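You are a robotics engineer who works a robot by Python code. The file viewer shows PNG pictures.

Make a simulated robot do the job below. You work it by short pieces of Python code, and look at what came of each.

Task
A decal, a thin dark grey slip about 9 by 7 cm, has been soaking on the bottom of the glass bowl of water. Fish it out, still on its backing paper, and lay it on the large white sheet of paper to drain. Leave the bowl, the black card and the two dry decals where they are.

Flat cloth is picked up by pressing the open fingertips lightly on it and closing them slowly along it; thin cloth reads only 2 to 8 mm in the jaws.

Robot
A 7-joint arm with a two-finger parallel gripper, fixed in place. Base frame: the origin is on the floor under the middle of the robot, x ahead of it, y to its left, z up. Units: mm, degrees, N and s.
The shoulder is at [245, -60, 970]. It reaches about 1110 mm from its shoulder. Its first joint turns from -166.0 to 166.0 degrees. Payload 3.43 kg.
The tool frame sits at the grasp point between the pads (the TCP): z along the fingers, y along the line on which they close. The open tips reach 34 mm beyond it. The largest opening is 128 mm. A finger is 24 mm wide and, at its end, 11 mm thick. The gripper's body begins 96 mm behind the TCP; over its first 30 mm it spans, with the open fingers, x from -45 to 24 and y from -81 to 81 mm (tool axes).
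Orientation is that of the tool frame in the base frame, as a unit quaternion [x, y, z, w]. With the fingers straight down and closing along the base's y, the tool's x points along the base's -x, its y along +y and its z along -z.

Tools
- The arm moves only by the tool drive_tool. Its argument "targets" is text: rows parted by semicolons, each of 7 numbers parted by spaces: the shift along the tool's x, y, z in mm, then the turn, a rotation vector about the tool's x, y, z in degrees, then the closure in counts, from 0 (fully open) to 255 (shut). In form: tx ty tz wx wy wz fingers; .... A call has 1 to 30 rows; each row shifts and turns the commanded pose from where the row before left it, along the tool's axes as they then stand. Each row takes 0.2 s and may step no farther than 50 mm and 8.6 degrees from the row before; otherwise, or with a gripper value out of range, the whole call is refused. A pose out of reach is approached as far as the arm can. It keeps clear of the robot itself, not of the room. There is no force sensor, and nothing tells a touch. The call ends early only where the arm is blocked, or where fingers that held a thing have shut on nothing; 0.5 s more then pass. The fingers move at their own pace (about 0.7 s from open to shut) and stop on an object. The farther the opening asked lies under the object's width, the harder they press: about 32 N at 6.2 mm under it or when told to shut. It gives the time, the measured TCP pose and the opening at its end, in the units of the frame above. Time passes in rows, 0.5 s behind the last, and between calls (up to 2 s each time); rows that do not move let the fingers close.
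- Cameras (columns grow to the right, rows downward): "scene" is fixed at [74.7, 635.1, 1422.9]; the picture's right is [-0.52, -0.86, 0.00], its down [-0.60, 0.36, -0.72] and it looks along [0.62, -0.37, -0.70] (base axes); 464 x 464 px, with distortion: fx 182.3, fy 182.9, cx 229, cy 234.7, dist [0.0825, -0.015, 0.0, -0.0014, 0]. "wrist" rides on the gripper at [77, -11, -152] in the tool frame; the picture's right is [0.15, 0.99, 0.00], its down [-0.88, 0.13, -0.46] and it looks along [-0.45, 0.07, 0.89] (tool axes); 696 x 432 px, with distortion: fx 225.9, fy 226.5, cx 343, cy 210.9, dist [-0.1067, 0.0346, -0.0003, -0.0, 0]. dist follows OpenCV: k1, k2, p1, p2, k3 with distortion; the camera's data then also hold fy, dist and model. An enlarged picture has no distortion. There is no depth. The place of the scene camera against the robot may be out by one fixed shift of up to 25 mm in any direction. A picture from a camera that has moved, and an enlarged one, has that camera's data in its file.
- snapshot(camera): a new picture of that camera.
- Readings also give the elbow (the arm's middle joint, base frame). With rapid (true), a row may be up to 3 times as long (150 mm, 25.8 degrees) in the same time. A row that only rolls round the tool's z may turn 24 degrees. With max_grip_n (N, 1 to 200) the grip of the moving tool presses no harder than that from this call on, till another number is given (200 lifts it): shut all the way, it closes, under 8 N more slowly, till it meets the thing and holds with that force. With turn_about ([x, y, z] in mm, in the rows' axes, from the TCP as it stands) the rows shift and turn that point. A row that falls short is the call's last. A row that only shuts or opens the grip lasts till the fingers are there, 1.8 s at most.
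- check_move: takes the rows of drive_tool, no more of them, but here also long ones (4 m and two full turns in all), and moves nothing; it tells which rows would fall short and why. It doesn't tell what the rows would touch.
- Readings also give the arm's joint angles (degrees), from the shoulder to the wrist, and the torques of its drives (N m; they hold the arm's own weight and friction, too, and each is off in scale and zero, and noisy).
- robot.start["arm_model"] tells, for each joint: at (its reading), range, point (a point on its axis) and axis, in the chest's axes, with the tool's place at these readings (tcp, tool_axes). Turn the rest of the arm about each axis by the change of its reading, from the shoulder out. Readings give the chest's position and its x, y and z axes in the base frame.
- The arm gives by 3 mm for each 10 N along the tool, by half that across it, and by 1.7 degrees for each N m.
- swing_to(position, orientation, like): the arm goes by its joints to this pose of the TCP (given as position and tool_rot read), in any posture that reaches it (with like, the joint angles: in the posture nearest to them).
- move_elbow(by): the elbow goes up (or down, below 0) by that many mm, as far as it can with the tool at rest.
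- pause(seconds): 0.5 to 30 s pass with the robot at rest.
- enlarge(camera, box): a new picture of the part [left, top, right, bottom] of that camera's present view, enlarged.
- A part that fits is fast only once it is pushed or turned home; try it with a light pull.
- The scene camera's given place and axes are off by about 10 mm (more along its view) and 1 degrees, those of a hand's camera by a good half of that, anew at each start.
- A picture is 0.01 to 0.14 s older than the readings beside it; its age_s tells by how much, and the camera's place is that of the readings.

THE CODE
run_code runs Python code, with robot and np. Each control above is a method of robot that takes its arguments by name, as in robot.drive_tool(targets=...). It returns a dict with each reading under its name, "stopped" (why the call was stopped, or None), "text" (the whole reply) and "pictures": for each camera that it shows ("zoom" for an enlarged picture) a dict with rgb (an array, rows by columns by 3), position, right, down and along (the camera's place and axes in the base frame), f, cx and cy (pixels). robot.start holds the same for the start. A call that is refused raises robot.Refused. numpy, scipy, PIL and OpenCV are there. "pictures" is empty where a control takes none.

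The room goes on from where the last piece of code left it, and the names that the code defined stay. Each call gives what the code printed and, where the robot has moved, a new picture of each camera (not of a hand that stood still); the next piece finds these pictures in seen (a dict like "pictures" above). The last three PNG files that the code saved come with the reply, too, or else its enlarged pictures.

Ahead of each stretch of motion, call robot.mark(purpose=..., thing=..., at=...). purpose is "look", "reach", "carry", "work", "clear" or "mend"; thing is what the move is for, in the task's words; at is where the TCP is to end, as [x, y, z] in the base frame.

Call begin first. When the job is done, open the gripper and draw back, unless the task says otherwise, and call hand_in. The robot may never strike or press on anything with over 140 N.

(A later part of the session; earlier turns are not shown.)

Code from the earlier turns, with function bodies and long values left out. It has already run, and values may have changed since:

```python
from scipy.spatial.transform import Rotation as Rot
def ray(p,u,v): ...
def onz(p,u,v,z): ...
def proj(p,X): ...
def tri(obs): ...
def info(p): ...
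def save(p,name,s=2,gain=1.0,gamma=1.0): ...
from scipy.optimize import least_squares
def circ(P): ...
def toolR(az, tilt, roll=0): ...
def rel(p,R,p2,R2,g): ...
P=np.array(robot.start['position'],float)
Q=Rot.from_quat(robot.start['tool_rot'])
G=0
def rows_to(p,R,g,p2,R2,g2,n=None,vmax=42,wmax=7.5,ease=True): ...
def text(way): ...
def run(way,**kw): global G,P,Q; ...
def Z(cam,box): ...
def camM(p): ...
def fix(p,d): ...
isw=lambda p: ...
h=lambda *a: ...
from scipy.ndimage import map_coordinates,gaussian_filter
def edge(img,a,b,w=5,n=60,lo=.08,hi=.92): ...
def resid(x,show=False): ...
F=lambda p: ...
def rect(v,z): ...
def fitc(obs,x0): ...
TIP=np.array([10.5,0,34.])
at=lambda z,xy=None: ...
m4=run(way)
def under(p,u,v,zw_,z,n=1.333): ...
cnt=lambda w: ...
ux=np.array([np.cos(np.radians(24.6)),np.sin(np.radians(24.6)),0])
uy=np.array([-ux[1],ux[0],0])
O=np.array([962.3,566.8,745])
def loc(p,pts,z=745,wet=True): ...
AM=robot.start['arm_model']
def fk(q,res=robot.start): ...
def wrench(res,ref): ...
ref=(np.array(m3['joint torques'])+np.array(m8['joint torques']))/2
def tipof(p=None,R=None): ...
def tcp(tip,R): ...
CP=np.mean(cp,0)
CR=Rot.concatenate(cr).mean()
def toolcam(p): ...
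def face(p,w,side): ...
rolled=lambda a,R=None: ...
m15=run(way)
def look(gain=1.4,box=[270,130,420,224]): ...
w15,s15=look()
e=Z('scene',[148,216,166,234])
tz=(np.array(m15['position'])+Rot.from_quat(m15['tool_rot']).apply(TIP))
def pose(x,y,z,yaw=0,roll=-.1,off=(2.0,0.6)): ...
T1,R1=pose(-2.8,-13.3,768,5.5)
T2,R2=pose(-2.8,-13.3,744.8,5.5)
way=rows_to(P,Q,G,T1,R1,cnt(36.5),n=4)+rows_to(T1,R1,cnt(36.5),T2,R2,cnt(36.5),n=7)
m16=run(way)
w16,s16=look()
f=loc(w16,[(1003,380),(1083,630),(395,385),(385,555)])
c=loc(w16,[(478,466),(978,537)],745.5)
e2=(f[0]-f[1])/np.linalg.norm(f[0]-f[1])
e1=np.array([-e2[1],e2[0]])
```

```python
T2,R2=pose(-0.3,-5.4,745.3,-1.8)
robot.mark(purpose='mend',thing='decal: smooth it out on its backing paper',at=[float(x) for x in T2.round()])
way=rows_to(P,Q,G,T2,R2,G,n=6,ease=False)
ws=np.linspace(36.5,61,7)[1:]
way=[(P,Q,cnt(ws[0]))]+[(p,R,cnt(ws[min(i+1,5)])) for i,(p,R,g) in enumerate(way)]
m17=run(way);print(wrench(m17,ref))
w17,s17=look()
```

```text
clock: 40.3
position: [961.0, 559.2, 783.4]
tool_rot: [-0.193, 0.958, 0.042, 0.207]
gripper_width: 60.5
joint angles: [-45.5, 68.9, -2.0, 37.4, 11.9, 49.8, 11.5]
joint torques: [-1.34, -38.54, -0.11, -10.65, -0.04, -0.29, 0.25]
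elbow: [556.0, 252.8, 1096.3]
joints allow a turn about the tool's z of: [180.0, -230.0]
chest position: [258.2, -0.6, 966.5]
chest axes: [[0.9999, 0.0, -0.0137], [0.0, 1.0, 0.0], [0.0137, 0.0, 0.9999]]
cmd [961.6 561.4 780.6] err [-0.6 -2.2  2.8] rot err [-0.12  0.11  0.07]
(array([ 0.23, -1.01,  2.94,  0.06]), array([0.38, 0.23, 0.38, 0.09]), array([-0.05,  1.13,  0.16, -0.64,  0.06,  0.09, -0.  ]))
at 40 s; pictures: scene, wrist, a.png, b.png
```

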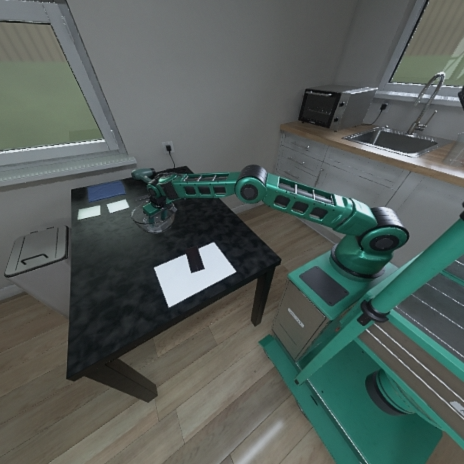

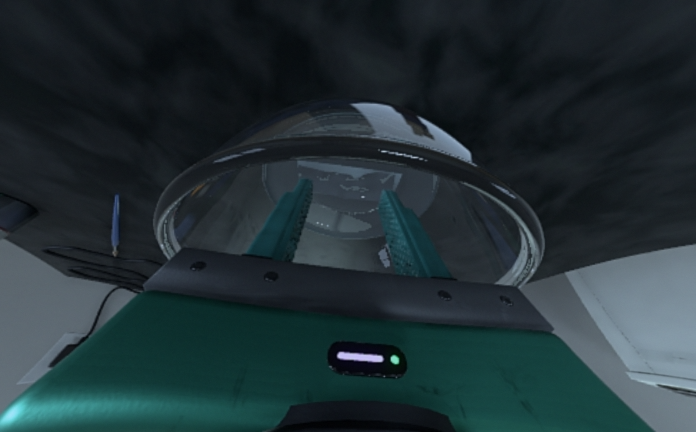

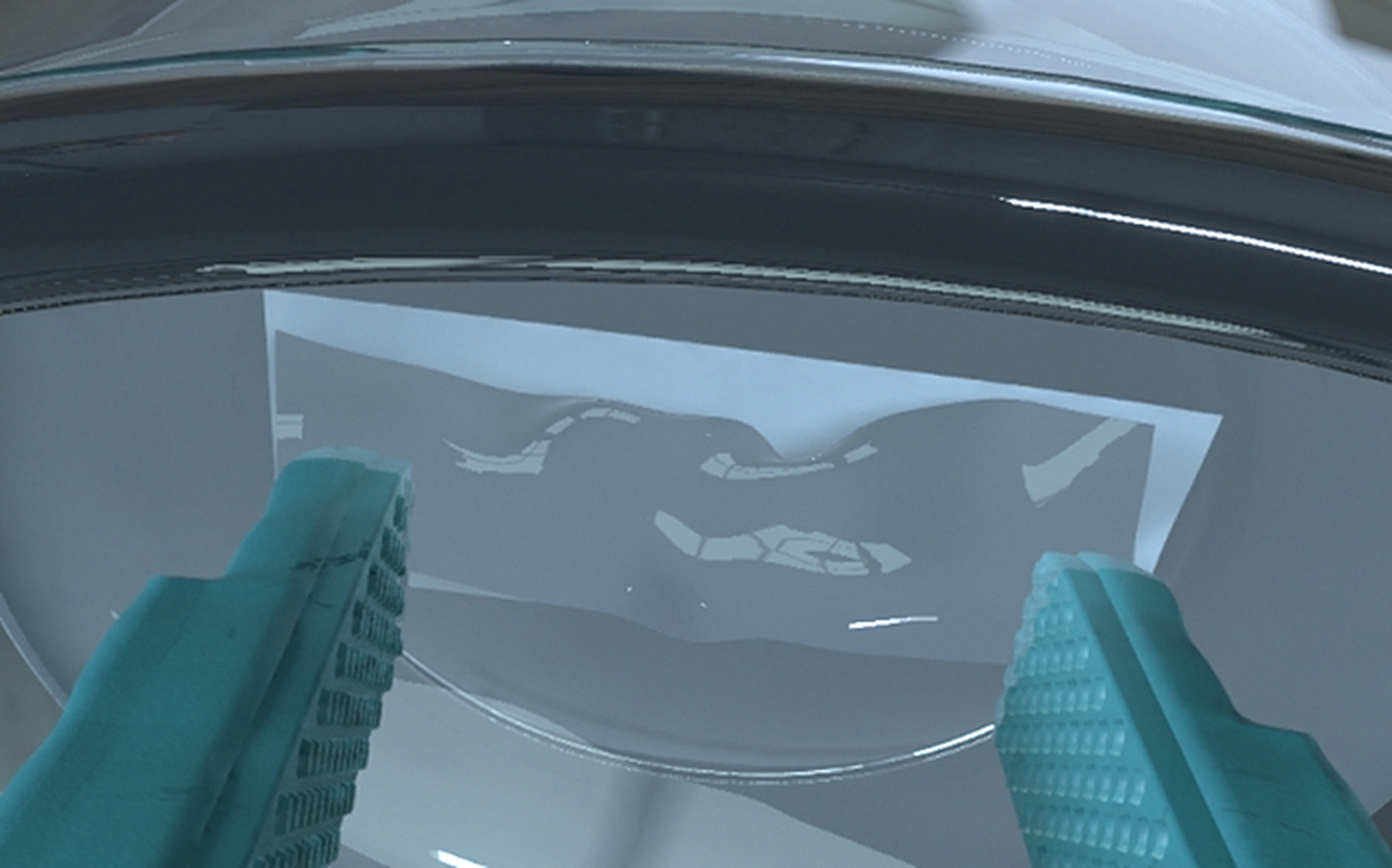

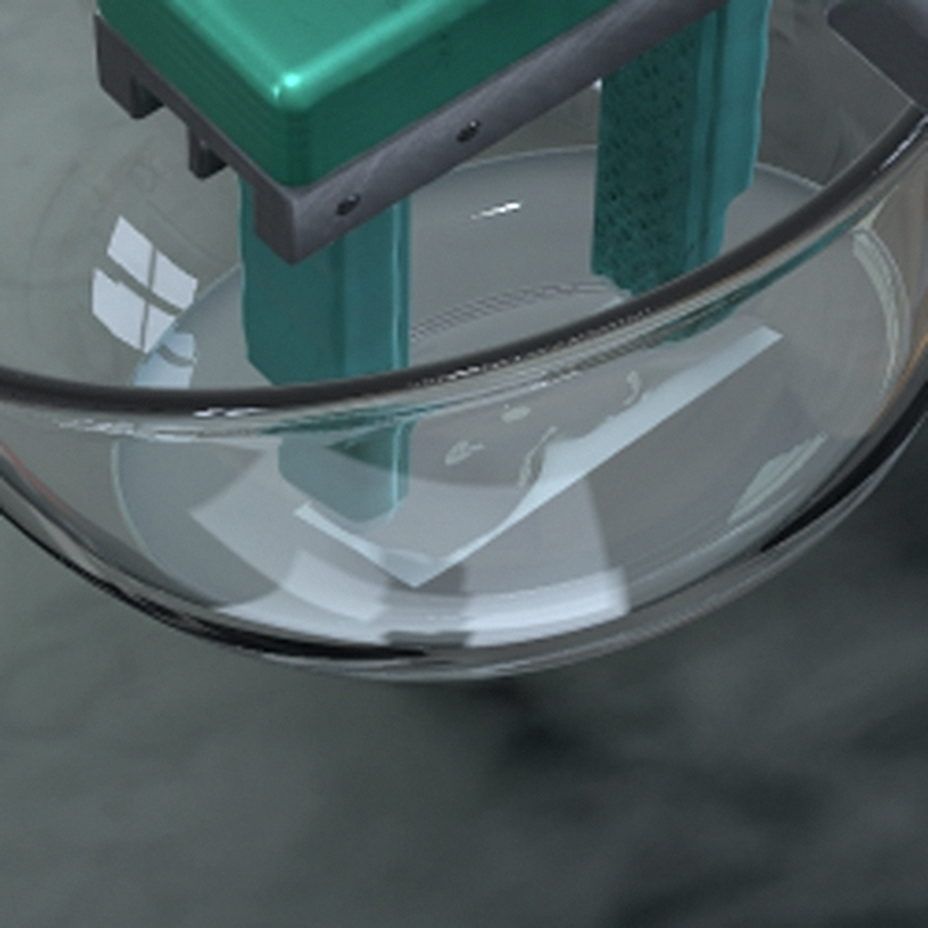

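```python
T2,R2=pose(-0.3,-4.4,743,-1.8,-.2)
robot.mark(purpose='mend',thing='decal: smooth it out on its backing paper',at=[float(x) for x in T2.round()])
way=rows_to(P,Q,G,T2,R2,G,n=2)+[(T2,R2,cnt(64.5))]*3
m18=run(way);print(wrench(m18,ref))
w18,s18=look()
```

```text
clock: 41.7
position: [959.4, 561.7, 782.3]
tool_rot: [-0.194, 0.958, 0.04, 0.208]
gripper_width: 63.5
joint angles: [-45.8, 69.2, -2.3, 36.8, 12.1, 50.1, 11.6]
joint torques: [-1.77, -35.06, 0.41, -7.63, -0.43, 0.13, 0.21]
elbow: [551.9, 255.7, 1096.3]
joints allow a turn about the tool's z of: [180.0, -230.0]
chest position: [258.1, -0.7, 966.5]
chest axes: [[0.9999, 0.0, -0.0135], [0.0, 1.0, 0.0001], [0.0135, -0.0001, 0.9999]]
cmd [961.2 562.4 778.3] err [-1.8 -0.7  4. ] rot err [ 0.01  0.05 -0.05]
(array([ 0.15, -1.77,  7.91,  0.16]), array([0.38, 0.23, 0.38, 0.09]), array([ 0.19, -0.03,  0.04, -0.01, -0.04,  0.01, -0.01]))
at 42 s; pictures: scene, wrist, a.png, b.png
```

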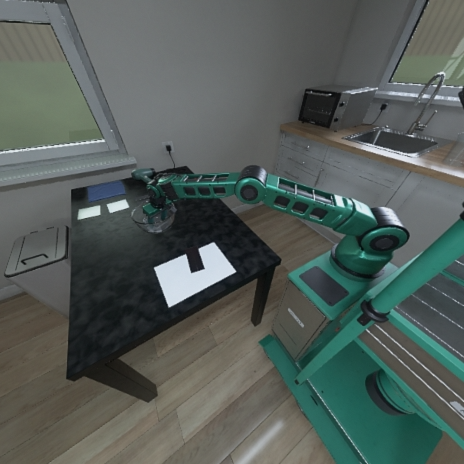

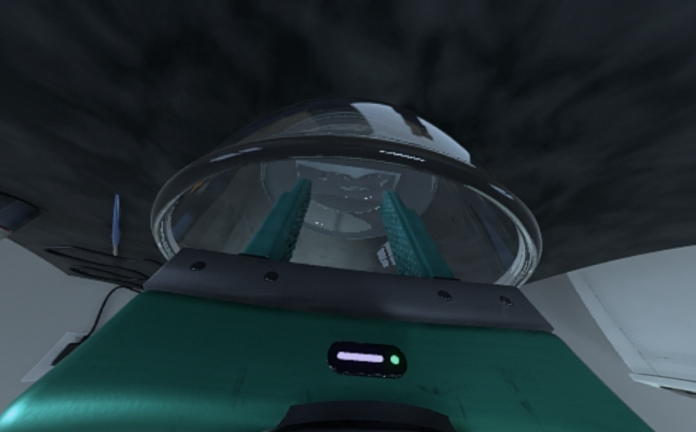

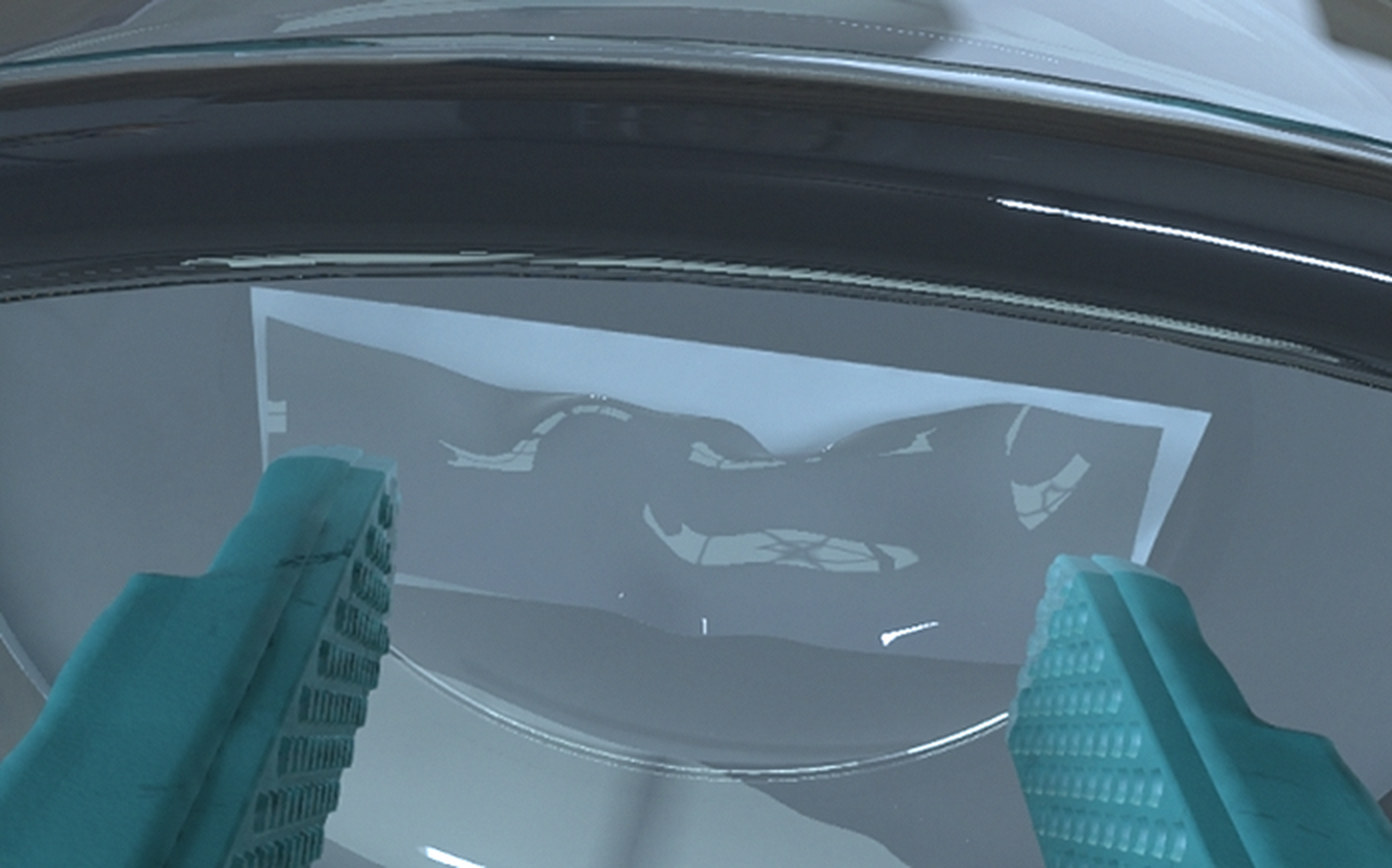

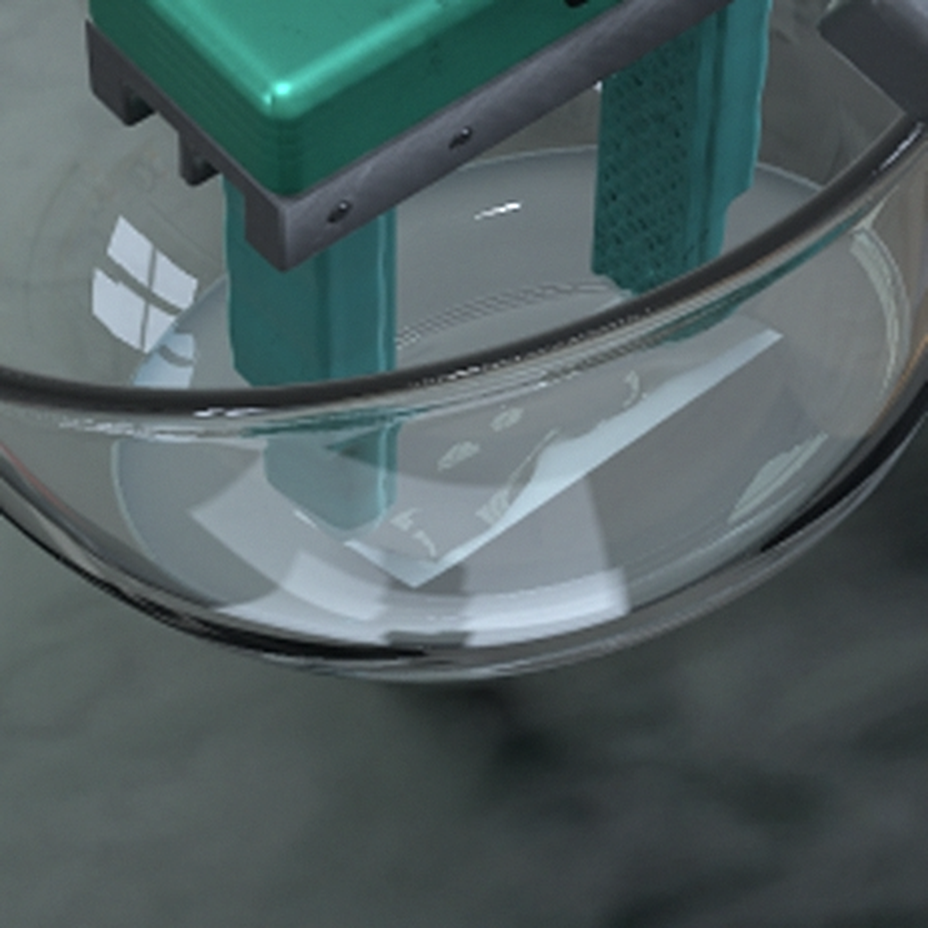

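```python
T1=P+[0,0,27];T2,R2=pose(-0.8,-6.0,772,-0.5,-.15)
robot.mark(purpose='mend',thing='decal with its backing paper: grip anew by the ends',at=[float(x) for x in T2.round()])
way=rows_to(P,Q,G,T1,Q,G,n=6)+rows_to(T1,Q,G,T2,R2,cnt(92),n=3)+[(T2,R2,cnt(92))]
m19=run(way)
w19,s19=look(box=[265,122,425,222])
```

```text
clock: 44.1
position: [961.0, 560.0, 806.7]
tool_rot: [-0.204, 0.956, 0.043, 0.206]
gripper_width: 91.6
joint angles: [-45.5, 67.6, -2.4, 36.5, 11.2, 52.1, 10.6]
joint torques: [0.36, -42.29, -0.78, -11.83, 0.06, -0.73, 0.19]
elbow: [552.1, 247.1, 1106.9]
joints allow a turn about the tool's z of: [180.0, -220.0]
chest position: [258.4, -0.6, 966.4]
chest axes: [[0.9999, 0.0, -0.0138], [0.0, 1.0, -0.0001], [0.0138, 0.0001, 0.9999]]
cmd [961.5 560.6 807.3] err [-0.5 -0.6 -0.6] rot err [-0.03  0.2   0.05]
at 44 s; pictures: scene, wrist, a.png, b.png
```

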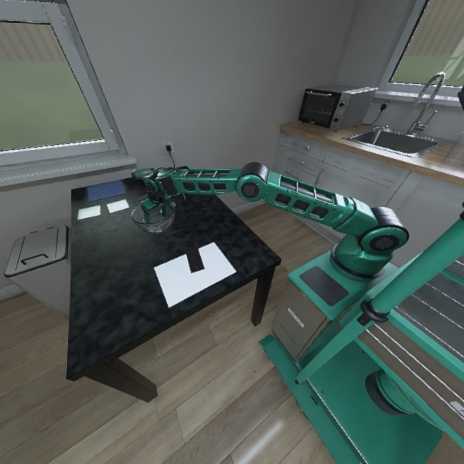

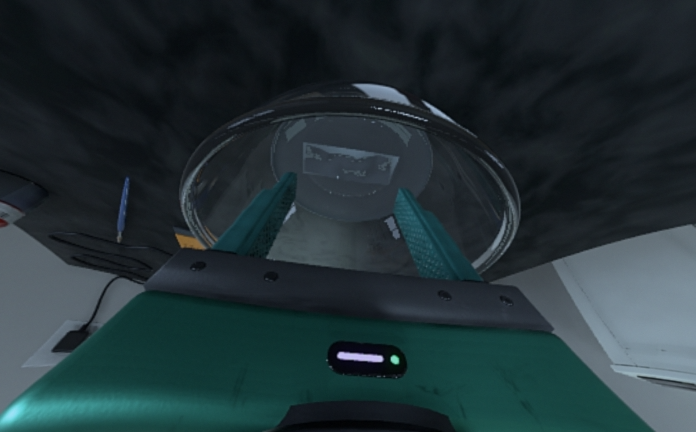

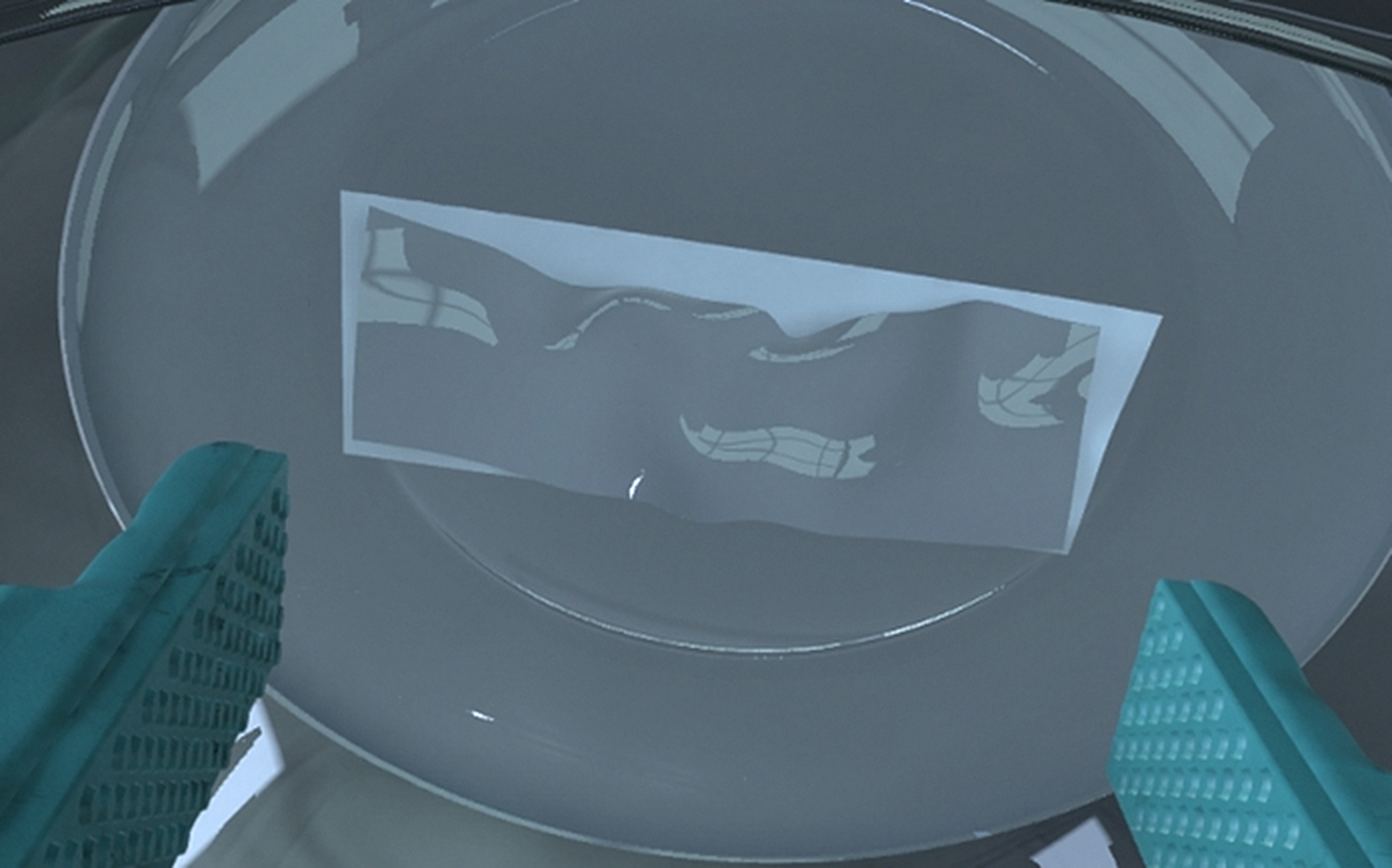

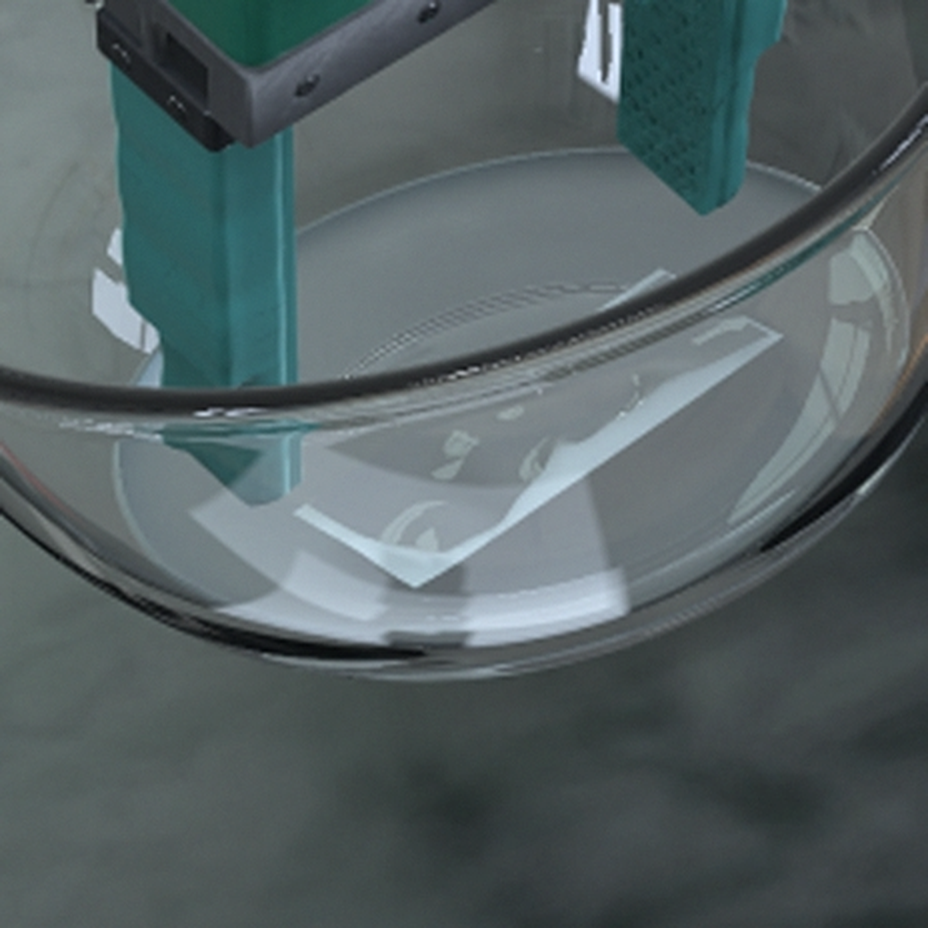

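```python
b=loc(w19,[(340,190),(1163,316),(1067,554),(344,454)]);print(b,b.mean(0))
tz=(np.array(m19['position'])+Rot.from_quat(m19['tool_rot']).apply(TIP))
t=loc(w19,[(288,453),(1158,579)],tz[2],False);print(t,t.mean(0))
print('water',circ(loc(w19,[(140,0),(85,130),(58,280),(75,410),(120,520),(270,692),(450,797),(730,860),(990,835),(1100,797),(1320,645),(1390,550)],758,False)))
d=b.mean(0)-t.mean(0);print(d)
d=np.clip(d,-2,2)
T2,R2=pose(-0.8+d[0],-6.0+d[1],743.5,-0.5,-.15)
robot.mark(purpose='reach',thing='decal with its backing paper, by its end edges',at=[float(x) for x in T2.round()])
m20=run(rows_to(P,Q,G,T2,R2,G,n=8));print(wrench(m20,ref))
w20,s20=look(box=[265,130,435,236])
def level(m,p):
    o=[]
    for s_ in (-1,1):
        im=face(p,m['gripper_width'],s_)
        g=np.gradient(gaussian_filter(im[:,48:66,0].astype(float).mean(1),3));o.append(40-(130+np.argmin(g[130:230]))*.1)
    return np.round(o,1)
print(level(m20,w20))
```

```text
[[-18.4 -49.8]
 [-17.2  38.3]
 [ 18.1  37.7]
 [ 17.7 -49.9]] [ 0.05  -5.925]
[[ -1.3 -51.6]
 [  0.1  41.2]] [-0.6 -5.2]
water (array([ 2., -4.]), np.float64(75.0), np.float64(0.4))
[ 0.65  -0.725]
clock: 45.8
position: [961.2, 559.7, 785.0]
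tool_rot: [-0.202, 0.956, 0.037, 0.209]
gripper_width: 91.5
joint angles: [-45.7, 69.0, -2.6, 37.0, 11.5, 50.3, 10.8]
joint torques: [0.69, -33.44, -0.72, -7.17, 0.0, -0.23, 0.44]
elbow: [554.5, 252.5, 1095.0]
joints allow a turn about the tool's z of: [190.0, -230.0]
chest position: [258.0, -0.7, 966.5]
chest axes: [[0.9999, 0.0, -0.0134], [0.0, 1.0, 0.0001], [0.0134, -0.0001, 0.9999]]
cmd [962.3 560.2 778.8] err [-1.1 -0.5  6.2] rot err [0.75 0.   0.11]
(array([-2.24,  0.35, 10.15, -0.41]), array([0.38, 0.23, 0.38, 0.09]), array([ 0.09,  0.  , -0.27, -0.02, -0.06,  0.01,  0.  ]))
[26.4 23.9]
at 46 s; pictures: scene, wrist, a.png, b.png
```

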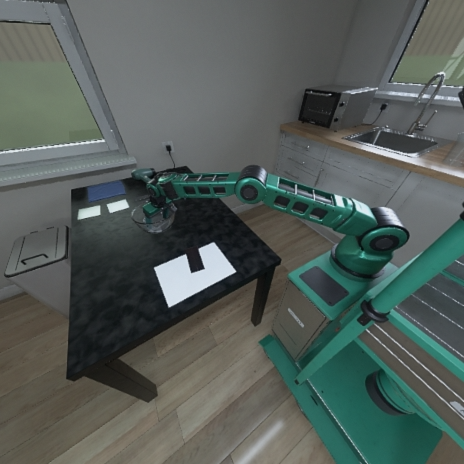

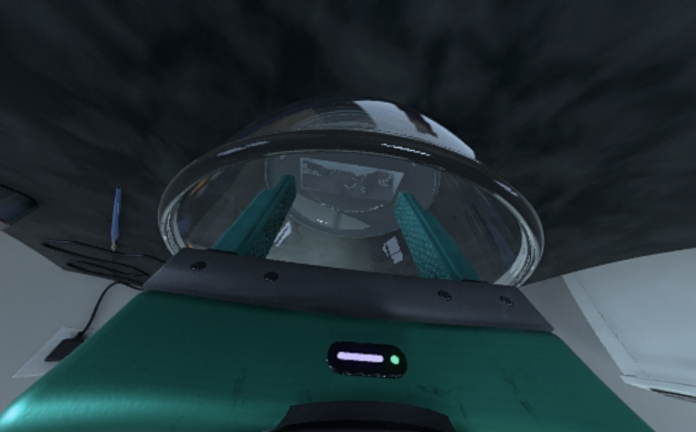

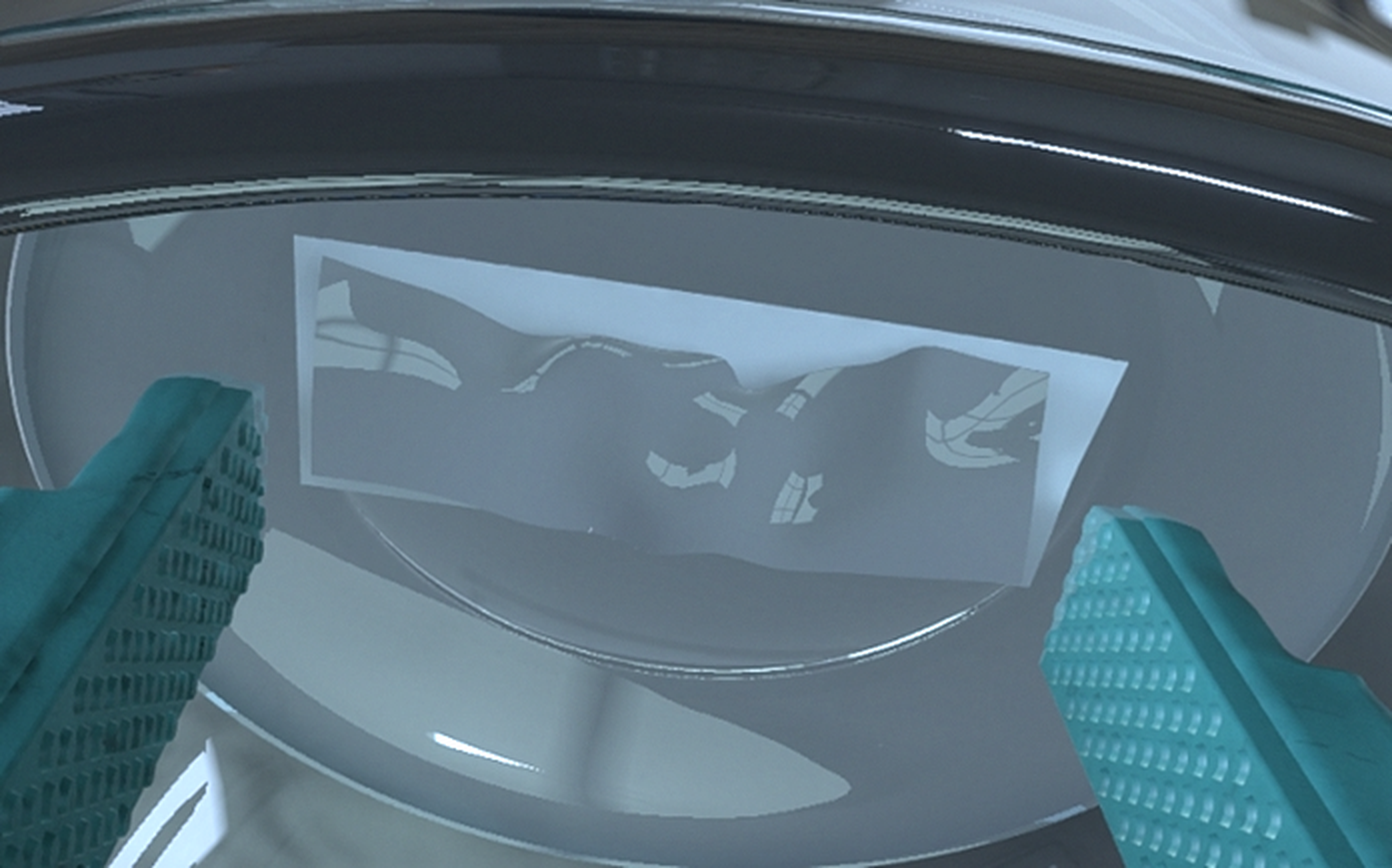

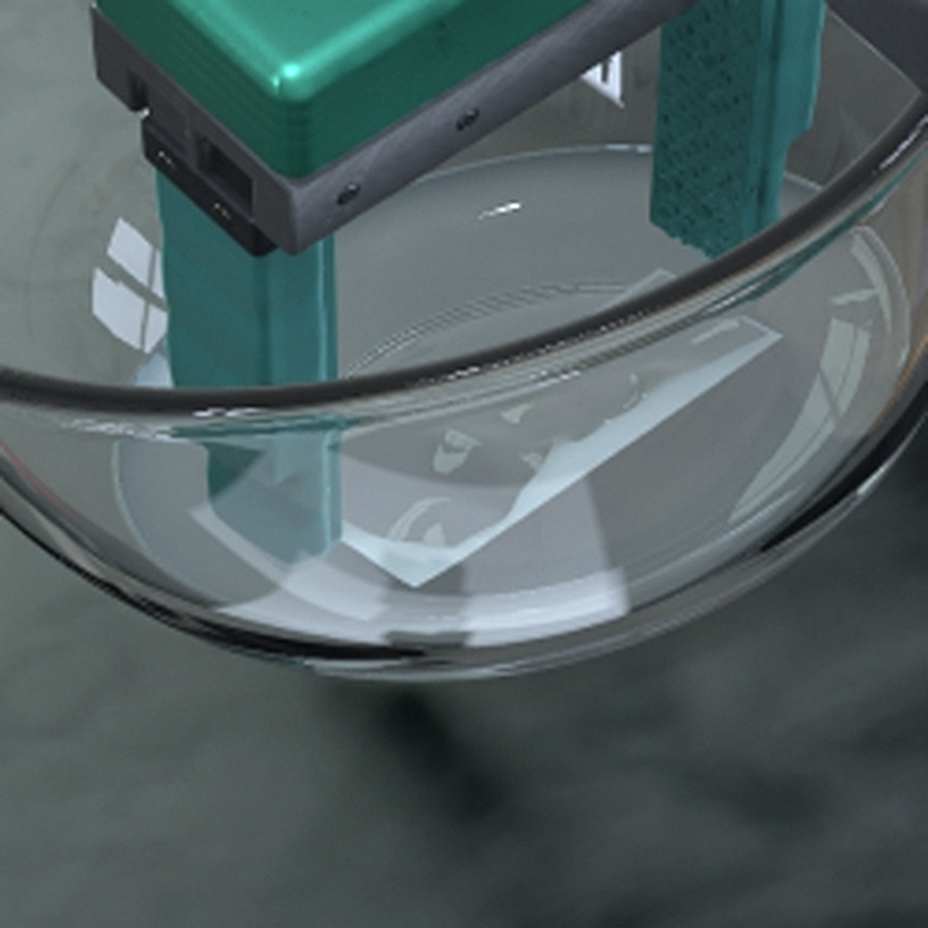

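```python
BC=np.array([965.5,562.5,0]);print((BC-O)@ux,(BC-O)@uy)
def boxpts(x,y,z,n=14):
    return np.array(np.meshgrid(np.linspace(*x,n),np.linspace(*y,3*n),np.linspace(*z,n))).reshape(3,-1).T
HAND=np.vstack([boxpts((-45,24),(-70,70),(-150,-96)),CP+CR.apply(boxpts((-17,17),(-17,17),(-34,2),8))])
def clear(p,R):
    X=p+R.apply(HAND);r=np.linalg.norm(X[:,:2]-BC[:2],axis=1)
    return round(np.hypot(r-103.7,X[:,2]-842.2).min()-3.7,1)
def hp(tip,az,tilt,roll=-.15):
    f=np.array([np.cos(np.radians(az)),np.sin(np.radians(az)),0])
    R=Rot.from_rotvec(roll*f,degrees=True)*toolR(az,tilt);return tcp(tip,R),R
dirv=lambda a:np.array([np.cos(np.radians(a)),np.sin(np.radians(a)),0])
def ik(p,R,q0):
    f0=fk(m20['joint angles'],m20);off=np.array(m20['position'])-f0[2]
    def f(q):
        _,_,t,TA=fk(q,m20);return np.r_[t+off-p,5*(Rot.from_matrix(TA.T)*R.inv()).as_rotvec(degrees=True),.02*(q-q0)]
    s=least_squares(f,q0,bounds=np.array(AM['range']).T);return s.x.round(0),np.linalg.norm(s.fun[:6]).round(1)
q0=np.array(m20['joint angles'])
Ain=O-10*ux+32.5*uy;Ain[2]=747;Bc=O+0*ux-6*uy;Bc[2]=747
for az,w in ((62,62),(68,55)):
    tip=Ain-w/2*dirv(az+90)
    for tilt in (26,28,30,32):
        p,R=hp(tip,az,tilt);print('start',az,tilt,clear(p,R),*ik(p,R,q0))
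    for rot in (-54,):
        c2=BC+[0,0,747]-18*dirv(114.3+rot);tip2=c2+Rot.from_euler('z',rot,degrees=True).apply(tip-Bc)
        for tilt in (24,26,28,30):
            p,R=hp(tip2,az+rot,tilt);print('end',az+rot,tilt,clear(p,R),*ik(p,R,q0))
for tilt in (18,20,22,24):
    p,R=hp(c2,60.3,tilt);print('grip',tilt,clear(p,R),*ik(p,R,q0))
print('so far',[clear(np.array(m['position']),Rot.from_quat(m['tool_rot'])) for m in (m4,m16,m20)])
```

```text
1.1195481422309543 -5.241813804135656
start 62 26 14.7 [-37.  72.   3.  32. -13.  52. -13.] 0.0
start 62 28 11.4 [-37.  70.   2.  37. -14.  47. -12.] 0.0
start 62 30 8.0 [-37.  68.   1.  42. -15.  42. -12.] 0.0
start 62 32 4.5 [-37.  66.   1.  45. -15.  38. -13.] 0.0
end 8 24 15.1 [-48.  76.  -8.  22.  16.  62.  24.] 0.0
end 8 26 12.4 [-48.  73.  -6.  29.  19.  56.  21.] 0.0
end 8 28 9.7 [-49.  71.  -5.  34.  21.  51.  21.] 0.0
end 8 30 7.1 [-49.  70.  -4.  38.  22.  47.  21.] 0.0
start 68 26 15.0 [-36.  75.   5.  26. -15.  56. -18.] 0.0
start 68 28 11.8 [-36.  72.   4.  32. -17.  51. -16.] 0.0
start 68 30 8.4 [-36.  70.   3.  37. -18.  46. -16.] 0.0
start 68 32 4.9 [-35.  68.   2.  41. -19.  41. -16.] 0.0
end 14 24 16.4 [-47.  75.  -6.  25.  14.  59.  18.] 0.0
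end 14 26 13.3 [-47.  72.  -4.  32.  17.  53.  17.] 0.0
end 14 28 10.1 [-47.  70.  -3.  37.  18.  48.  17.] 0.0
end 14 30 7.2 [-48.  68.  -3.  41.  18.  44.  17.] 0.0
grip 18 20.7 [-38.  73.   3.  27.  -9.  63. -13.] 0.0
grip 20 18.5 [-37.  70.   2.  34. -11.  57. -12.] 0.0
grip 22 16.4 [-37.  68.   1.  39. -12.  52. -12.] 0.0
grip 24 14.2 [-37.  66.   1.  43. -13.  48. -12.] 0.0
so far [np.float64(13.8), np.float64(15.4), np.float64(16.7)]
at 46 s; pictures: none, as the robot has not moved
```

```python
W=58
OFF=np.array([1.3,1.0,0])
tipS=Ain-W/2*dirv(66+90)+OFF
T2,R2=hp(np.r_[tipS[:2],764],66,27,-.6)
T1=P+[0,0,23]
way=rows_to(P,Q,G,T1,Q,G,n=4)+rows_to(T1,Q,G,T2,R2,cnt(W),n=9)+[(T2,R2,cnt(W))]
print([clear(p,R) for p,R,g in way],robot.check_move(targets=text(way))['text'])
robot.mark(purpose='reach',thing='bare corner of the backing paper, to turn the slip',at=[float(x) for x in T2.round()])
m21=run(way)
w21,s21=look(box=[255,115,425,221])
```

```text
[np.float64(15.6), np.float64(22.9), np.float64(30.5), np.float64(34.0), np.float64(33.8), np.float64(33.2), np.float64(32.4), np.float64(31.5), np.float64(30.5), np.float64(29.7), np.float64(29.1), np.float64(28.8), np.float64(28.7), np.float64(28.7)] every row is in reach
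clock: 48.9
position: [962.8, 574.2, 800.2]
tool_rot: [-0.532, 0.815, 0.121, 0.196]
gripper_width: 57.8
joint angles: [-36.9, 70.8, 2.1, 31.6, -15.9, 52.0, -14.5]
joint torques: [0.17, -42.62, 1.07, -11.48, -0.19, -0.78, 0.29]
elbow: [600.1, 207.8, 1080.8]
joints allow a turn about the tool's z of: [230.0, -170.0]
chest position: [258.4, -0.6, 966.4]
chest axes: [[0.9999, 0.0, -0.0138], [0.0, 1.0, -0.0001], [0.0138, 0.0001, 0.9999]]
cmd [964.7 576.  799.1] err [-1.9 -1.8  1.1] rot err [-0.01  0.38 -0.13]
at 49 s; pictures: scene, wrist, a.png, b.png
```

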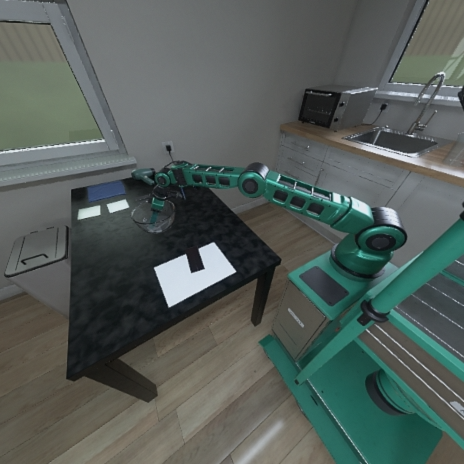

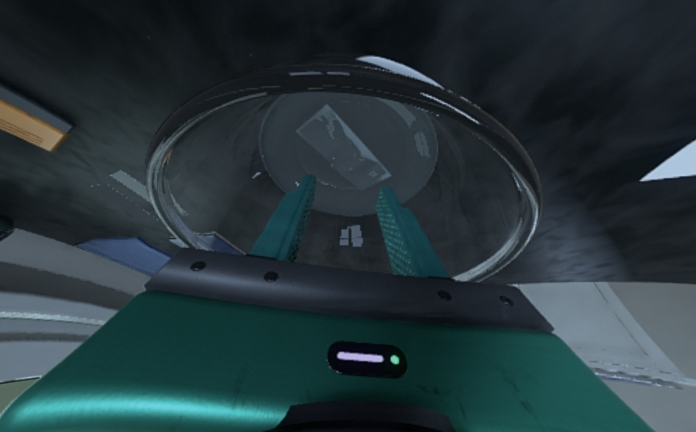

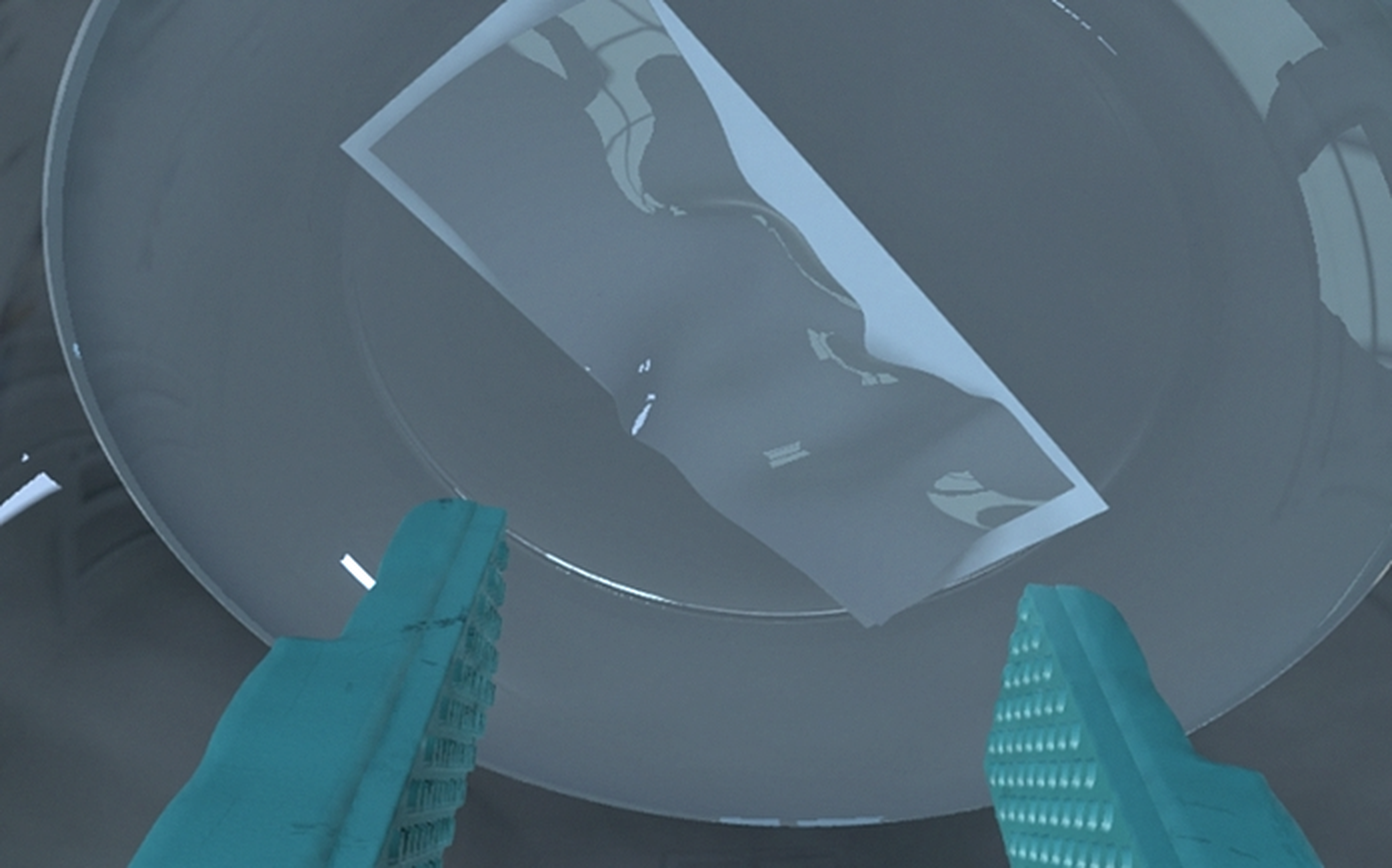

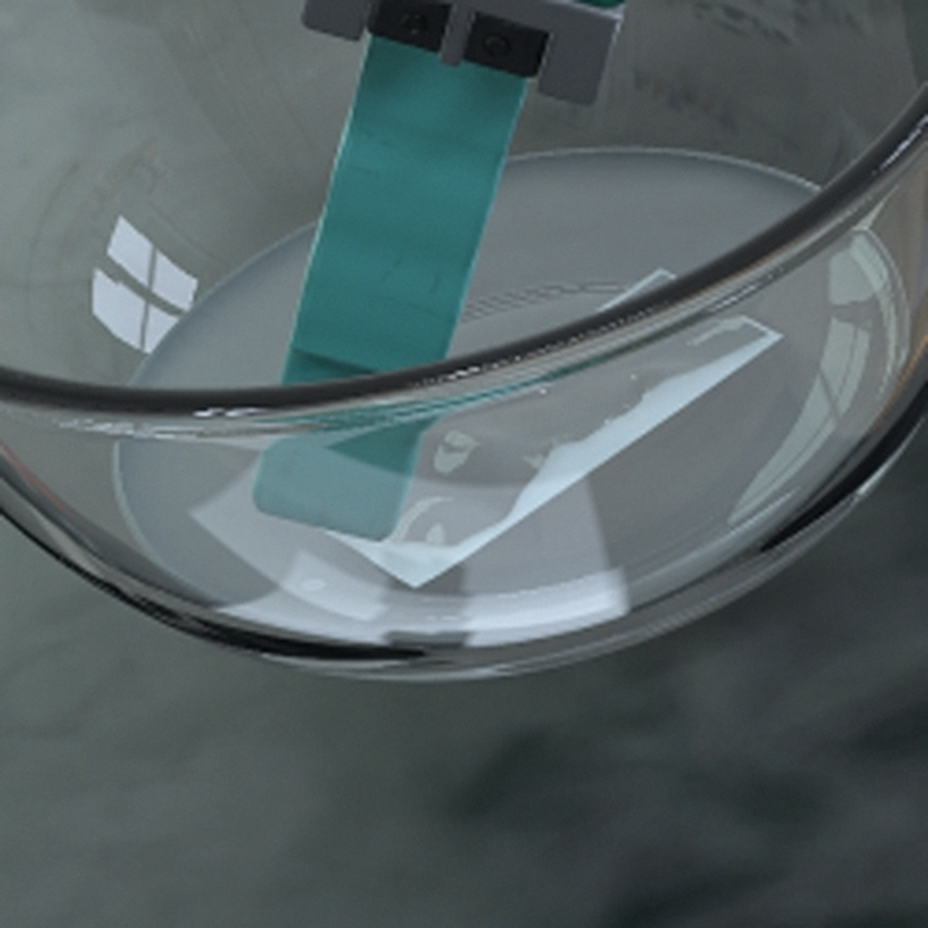

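```python
print('backing',loc(w21,[(1110,507),(341,146),(935,592)]))
print('film',loc(w21,[(1075,487),(1020,514),(980,537)]),loc(w21,[(1075,487),(1020,514),(980,537)],748))
print('film w20',loc(w20,[(1049,373),(1043,450),(1129,362)]),loc(w20,[(1049,373),(1043,450)],748))
tz=(np.array(m21['position'])+Rot.from_quat(m21['tool_rot']).apply(TIP));print(tz)
for z in (tz[2],764):print('tips',loc(w21,[(506,509),(1027,584),(1057,585),(1085,590)],z,False))
```

```text
backing [[-17.7  39. ]
 [ 17.  -49.1]
 [  7.1  38.3]]
film [[-16.2  33.9]
 [ -8.7  33.6]
 [ -2.8  33.9]] [[-17.1  32.3]
 [ -9.7  32.1]
 [ -3.9  32.3]]
film w20 [[-15.8  30. ]
 [ -5.1  32.4]
 [-18.7  37.6]] [[-17.4  29.3]
 [ -6.8  31.8]]
[965.53121525 579.3875846  765.10186003]
tips [[ 27.4 -13.2]
 [-11.4  30.5]
 [-13.9  32.6]
 [-15.9  35.1]]
tips [[ 28.4 -12.6]
 [-10.7  31.5]
 [-13.3  33.6]
 [-15.4  36.1]]
at 49 s; pictures: none, as the robot has not moved
```

```python
tipS2=tipS+1.5*ux+2.0*uy
T2,R2=hp(np.r_[tipS2[:2],745],66,27,-.6)
robot.mark(purpose='reach',thing='bare corner of the backing paper, to turn the slip',at=[float(x) for x in T2.round()])
ref2=np.array(m21['joint torques'])
m22=run(rows_to(P,Q,G,T2,R2,G,n=7));print(wrench(m22,ref2))
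w22,s22=look(box=[250,115,440,233]);print(level(m22,w22))
e=Z('wrist',[360,170,420,207]);save(e,'c.png',2,1.5)
```

```text
clock: 50.4
position: [963.8, 576.9, 783.2]
tool_rot: [-0.53, 0.815, 0.122, 0.197]
gripper_width: 57.8
joint angles: [-37.0, 72.2, 2.2, 31.0, -15.6, 51.2, -14.7]
joint torques: [-0.42, -38.18, 1.35, -10.5, -0.26, -0.45, 0.13]
elbow: [601.0, 212.9, 1069.0]
joints allow a turn about the tool's z of: [220.0, -170.0]
chest position: [258.2, -0.7, 966.5]
chest axes: [[0.9999, 0.0, -0.0136], [0.0, 1.0, 0.0001], [0.0136, -0.0001, 0.9999]]
cmd [965.2 578.4 780.1] err [-1.4 -1.5  3.1] rot err [0.   0.19 0.07]
(array([-0.91, -1.33,  3.6 ,  0.42]), array([0.39, 0.28, 0.37, 0.11]), array([ 0.36,  1.16,  0.45, -0.59, -0.06,  0.07, -0.02]))
[22.7 21.4]
at 50 s; pictures: scene, wrist, a.png, b.png, c.png
```

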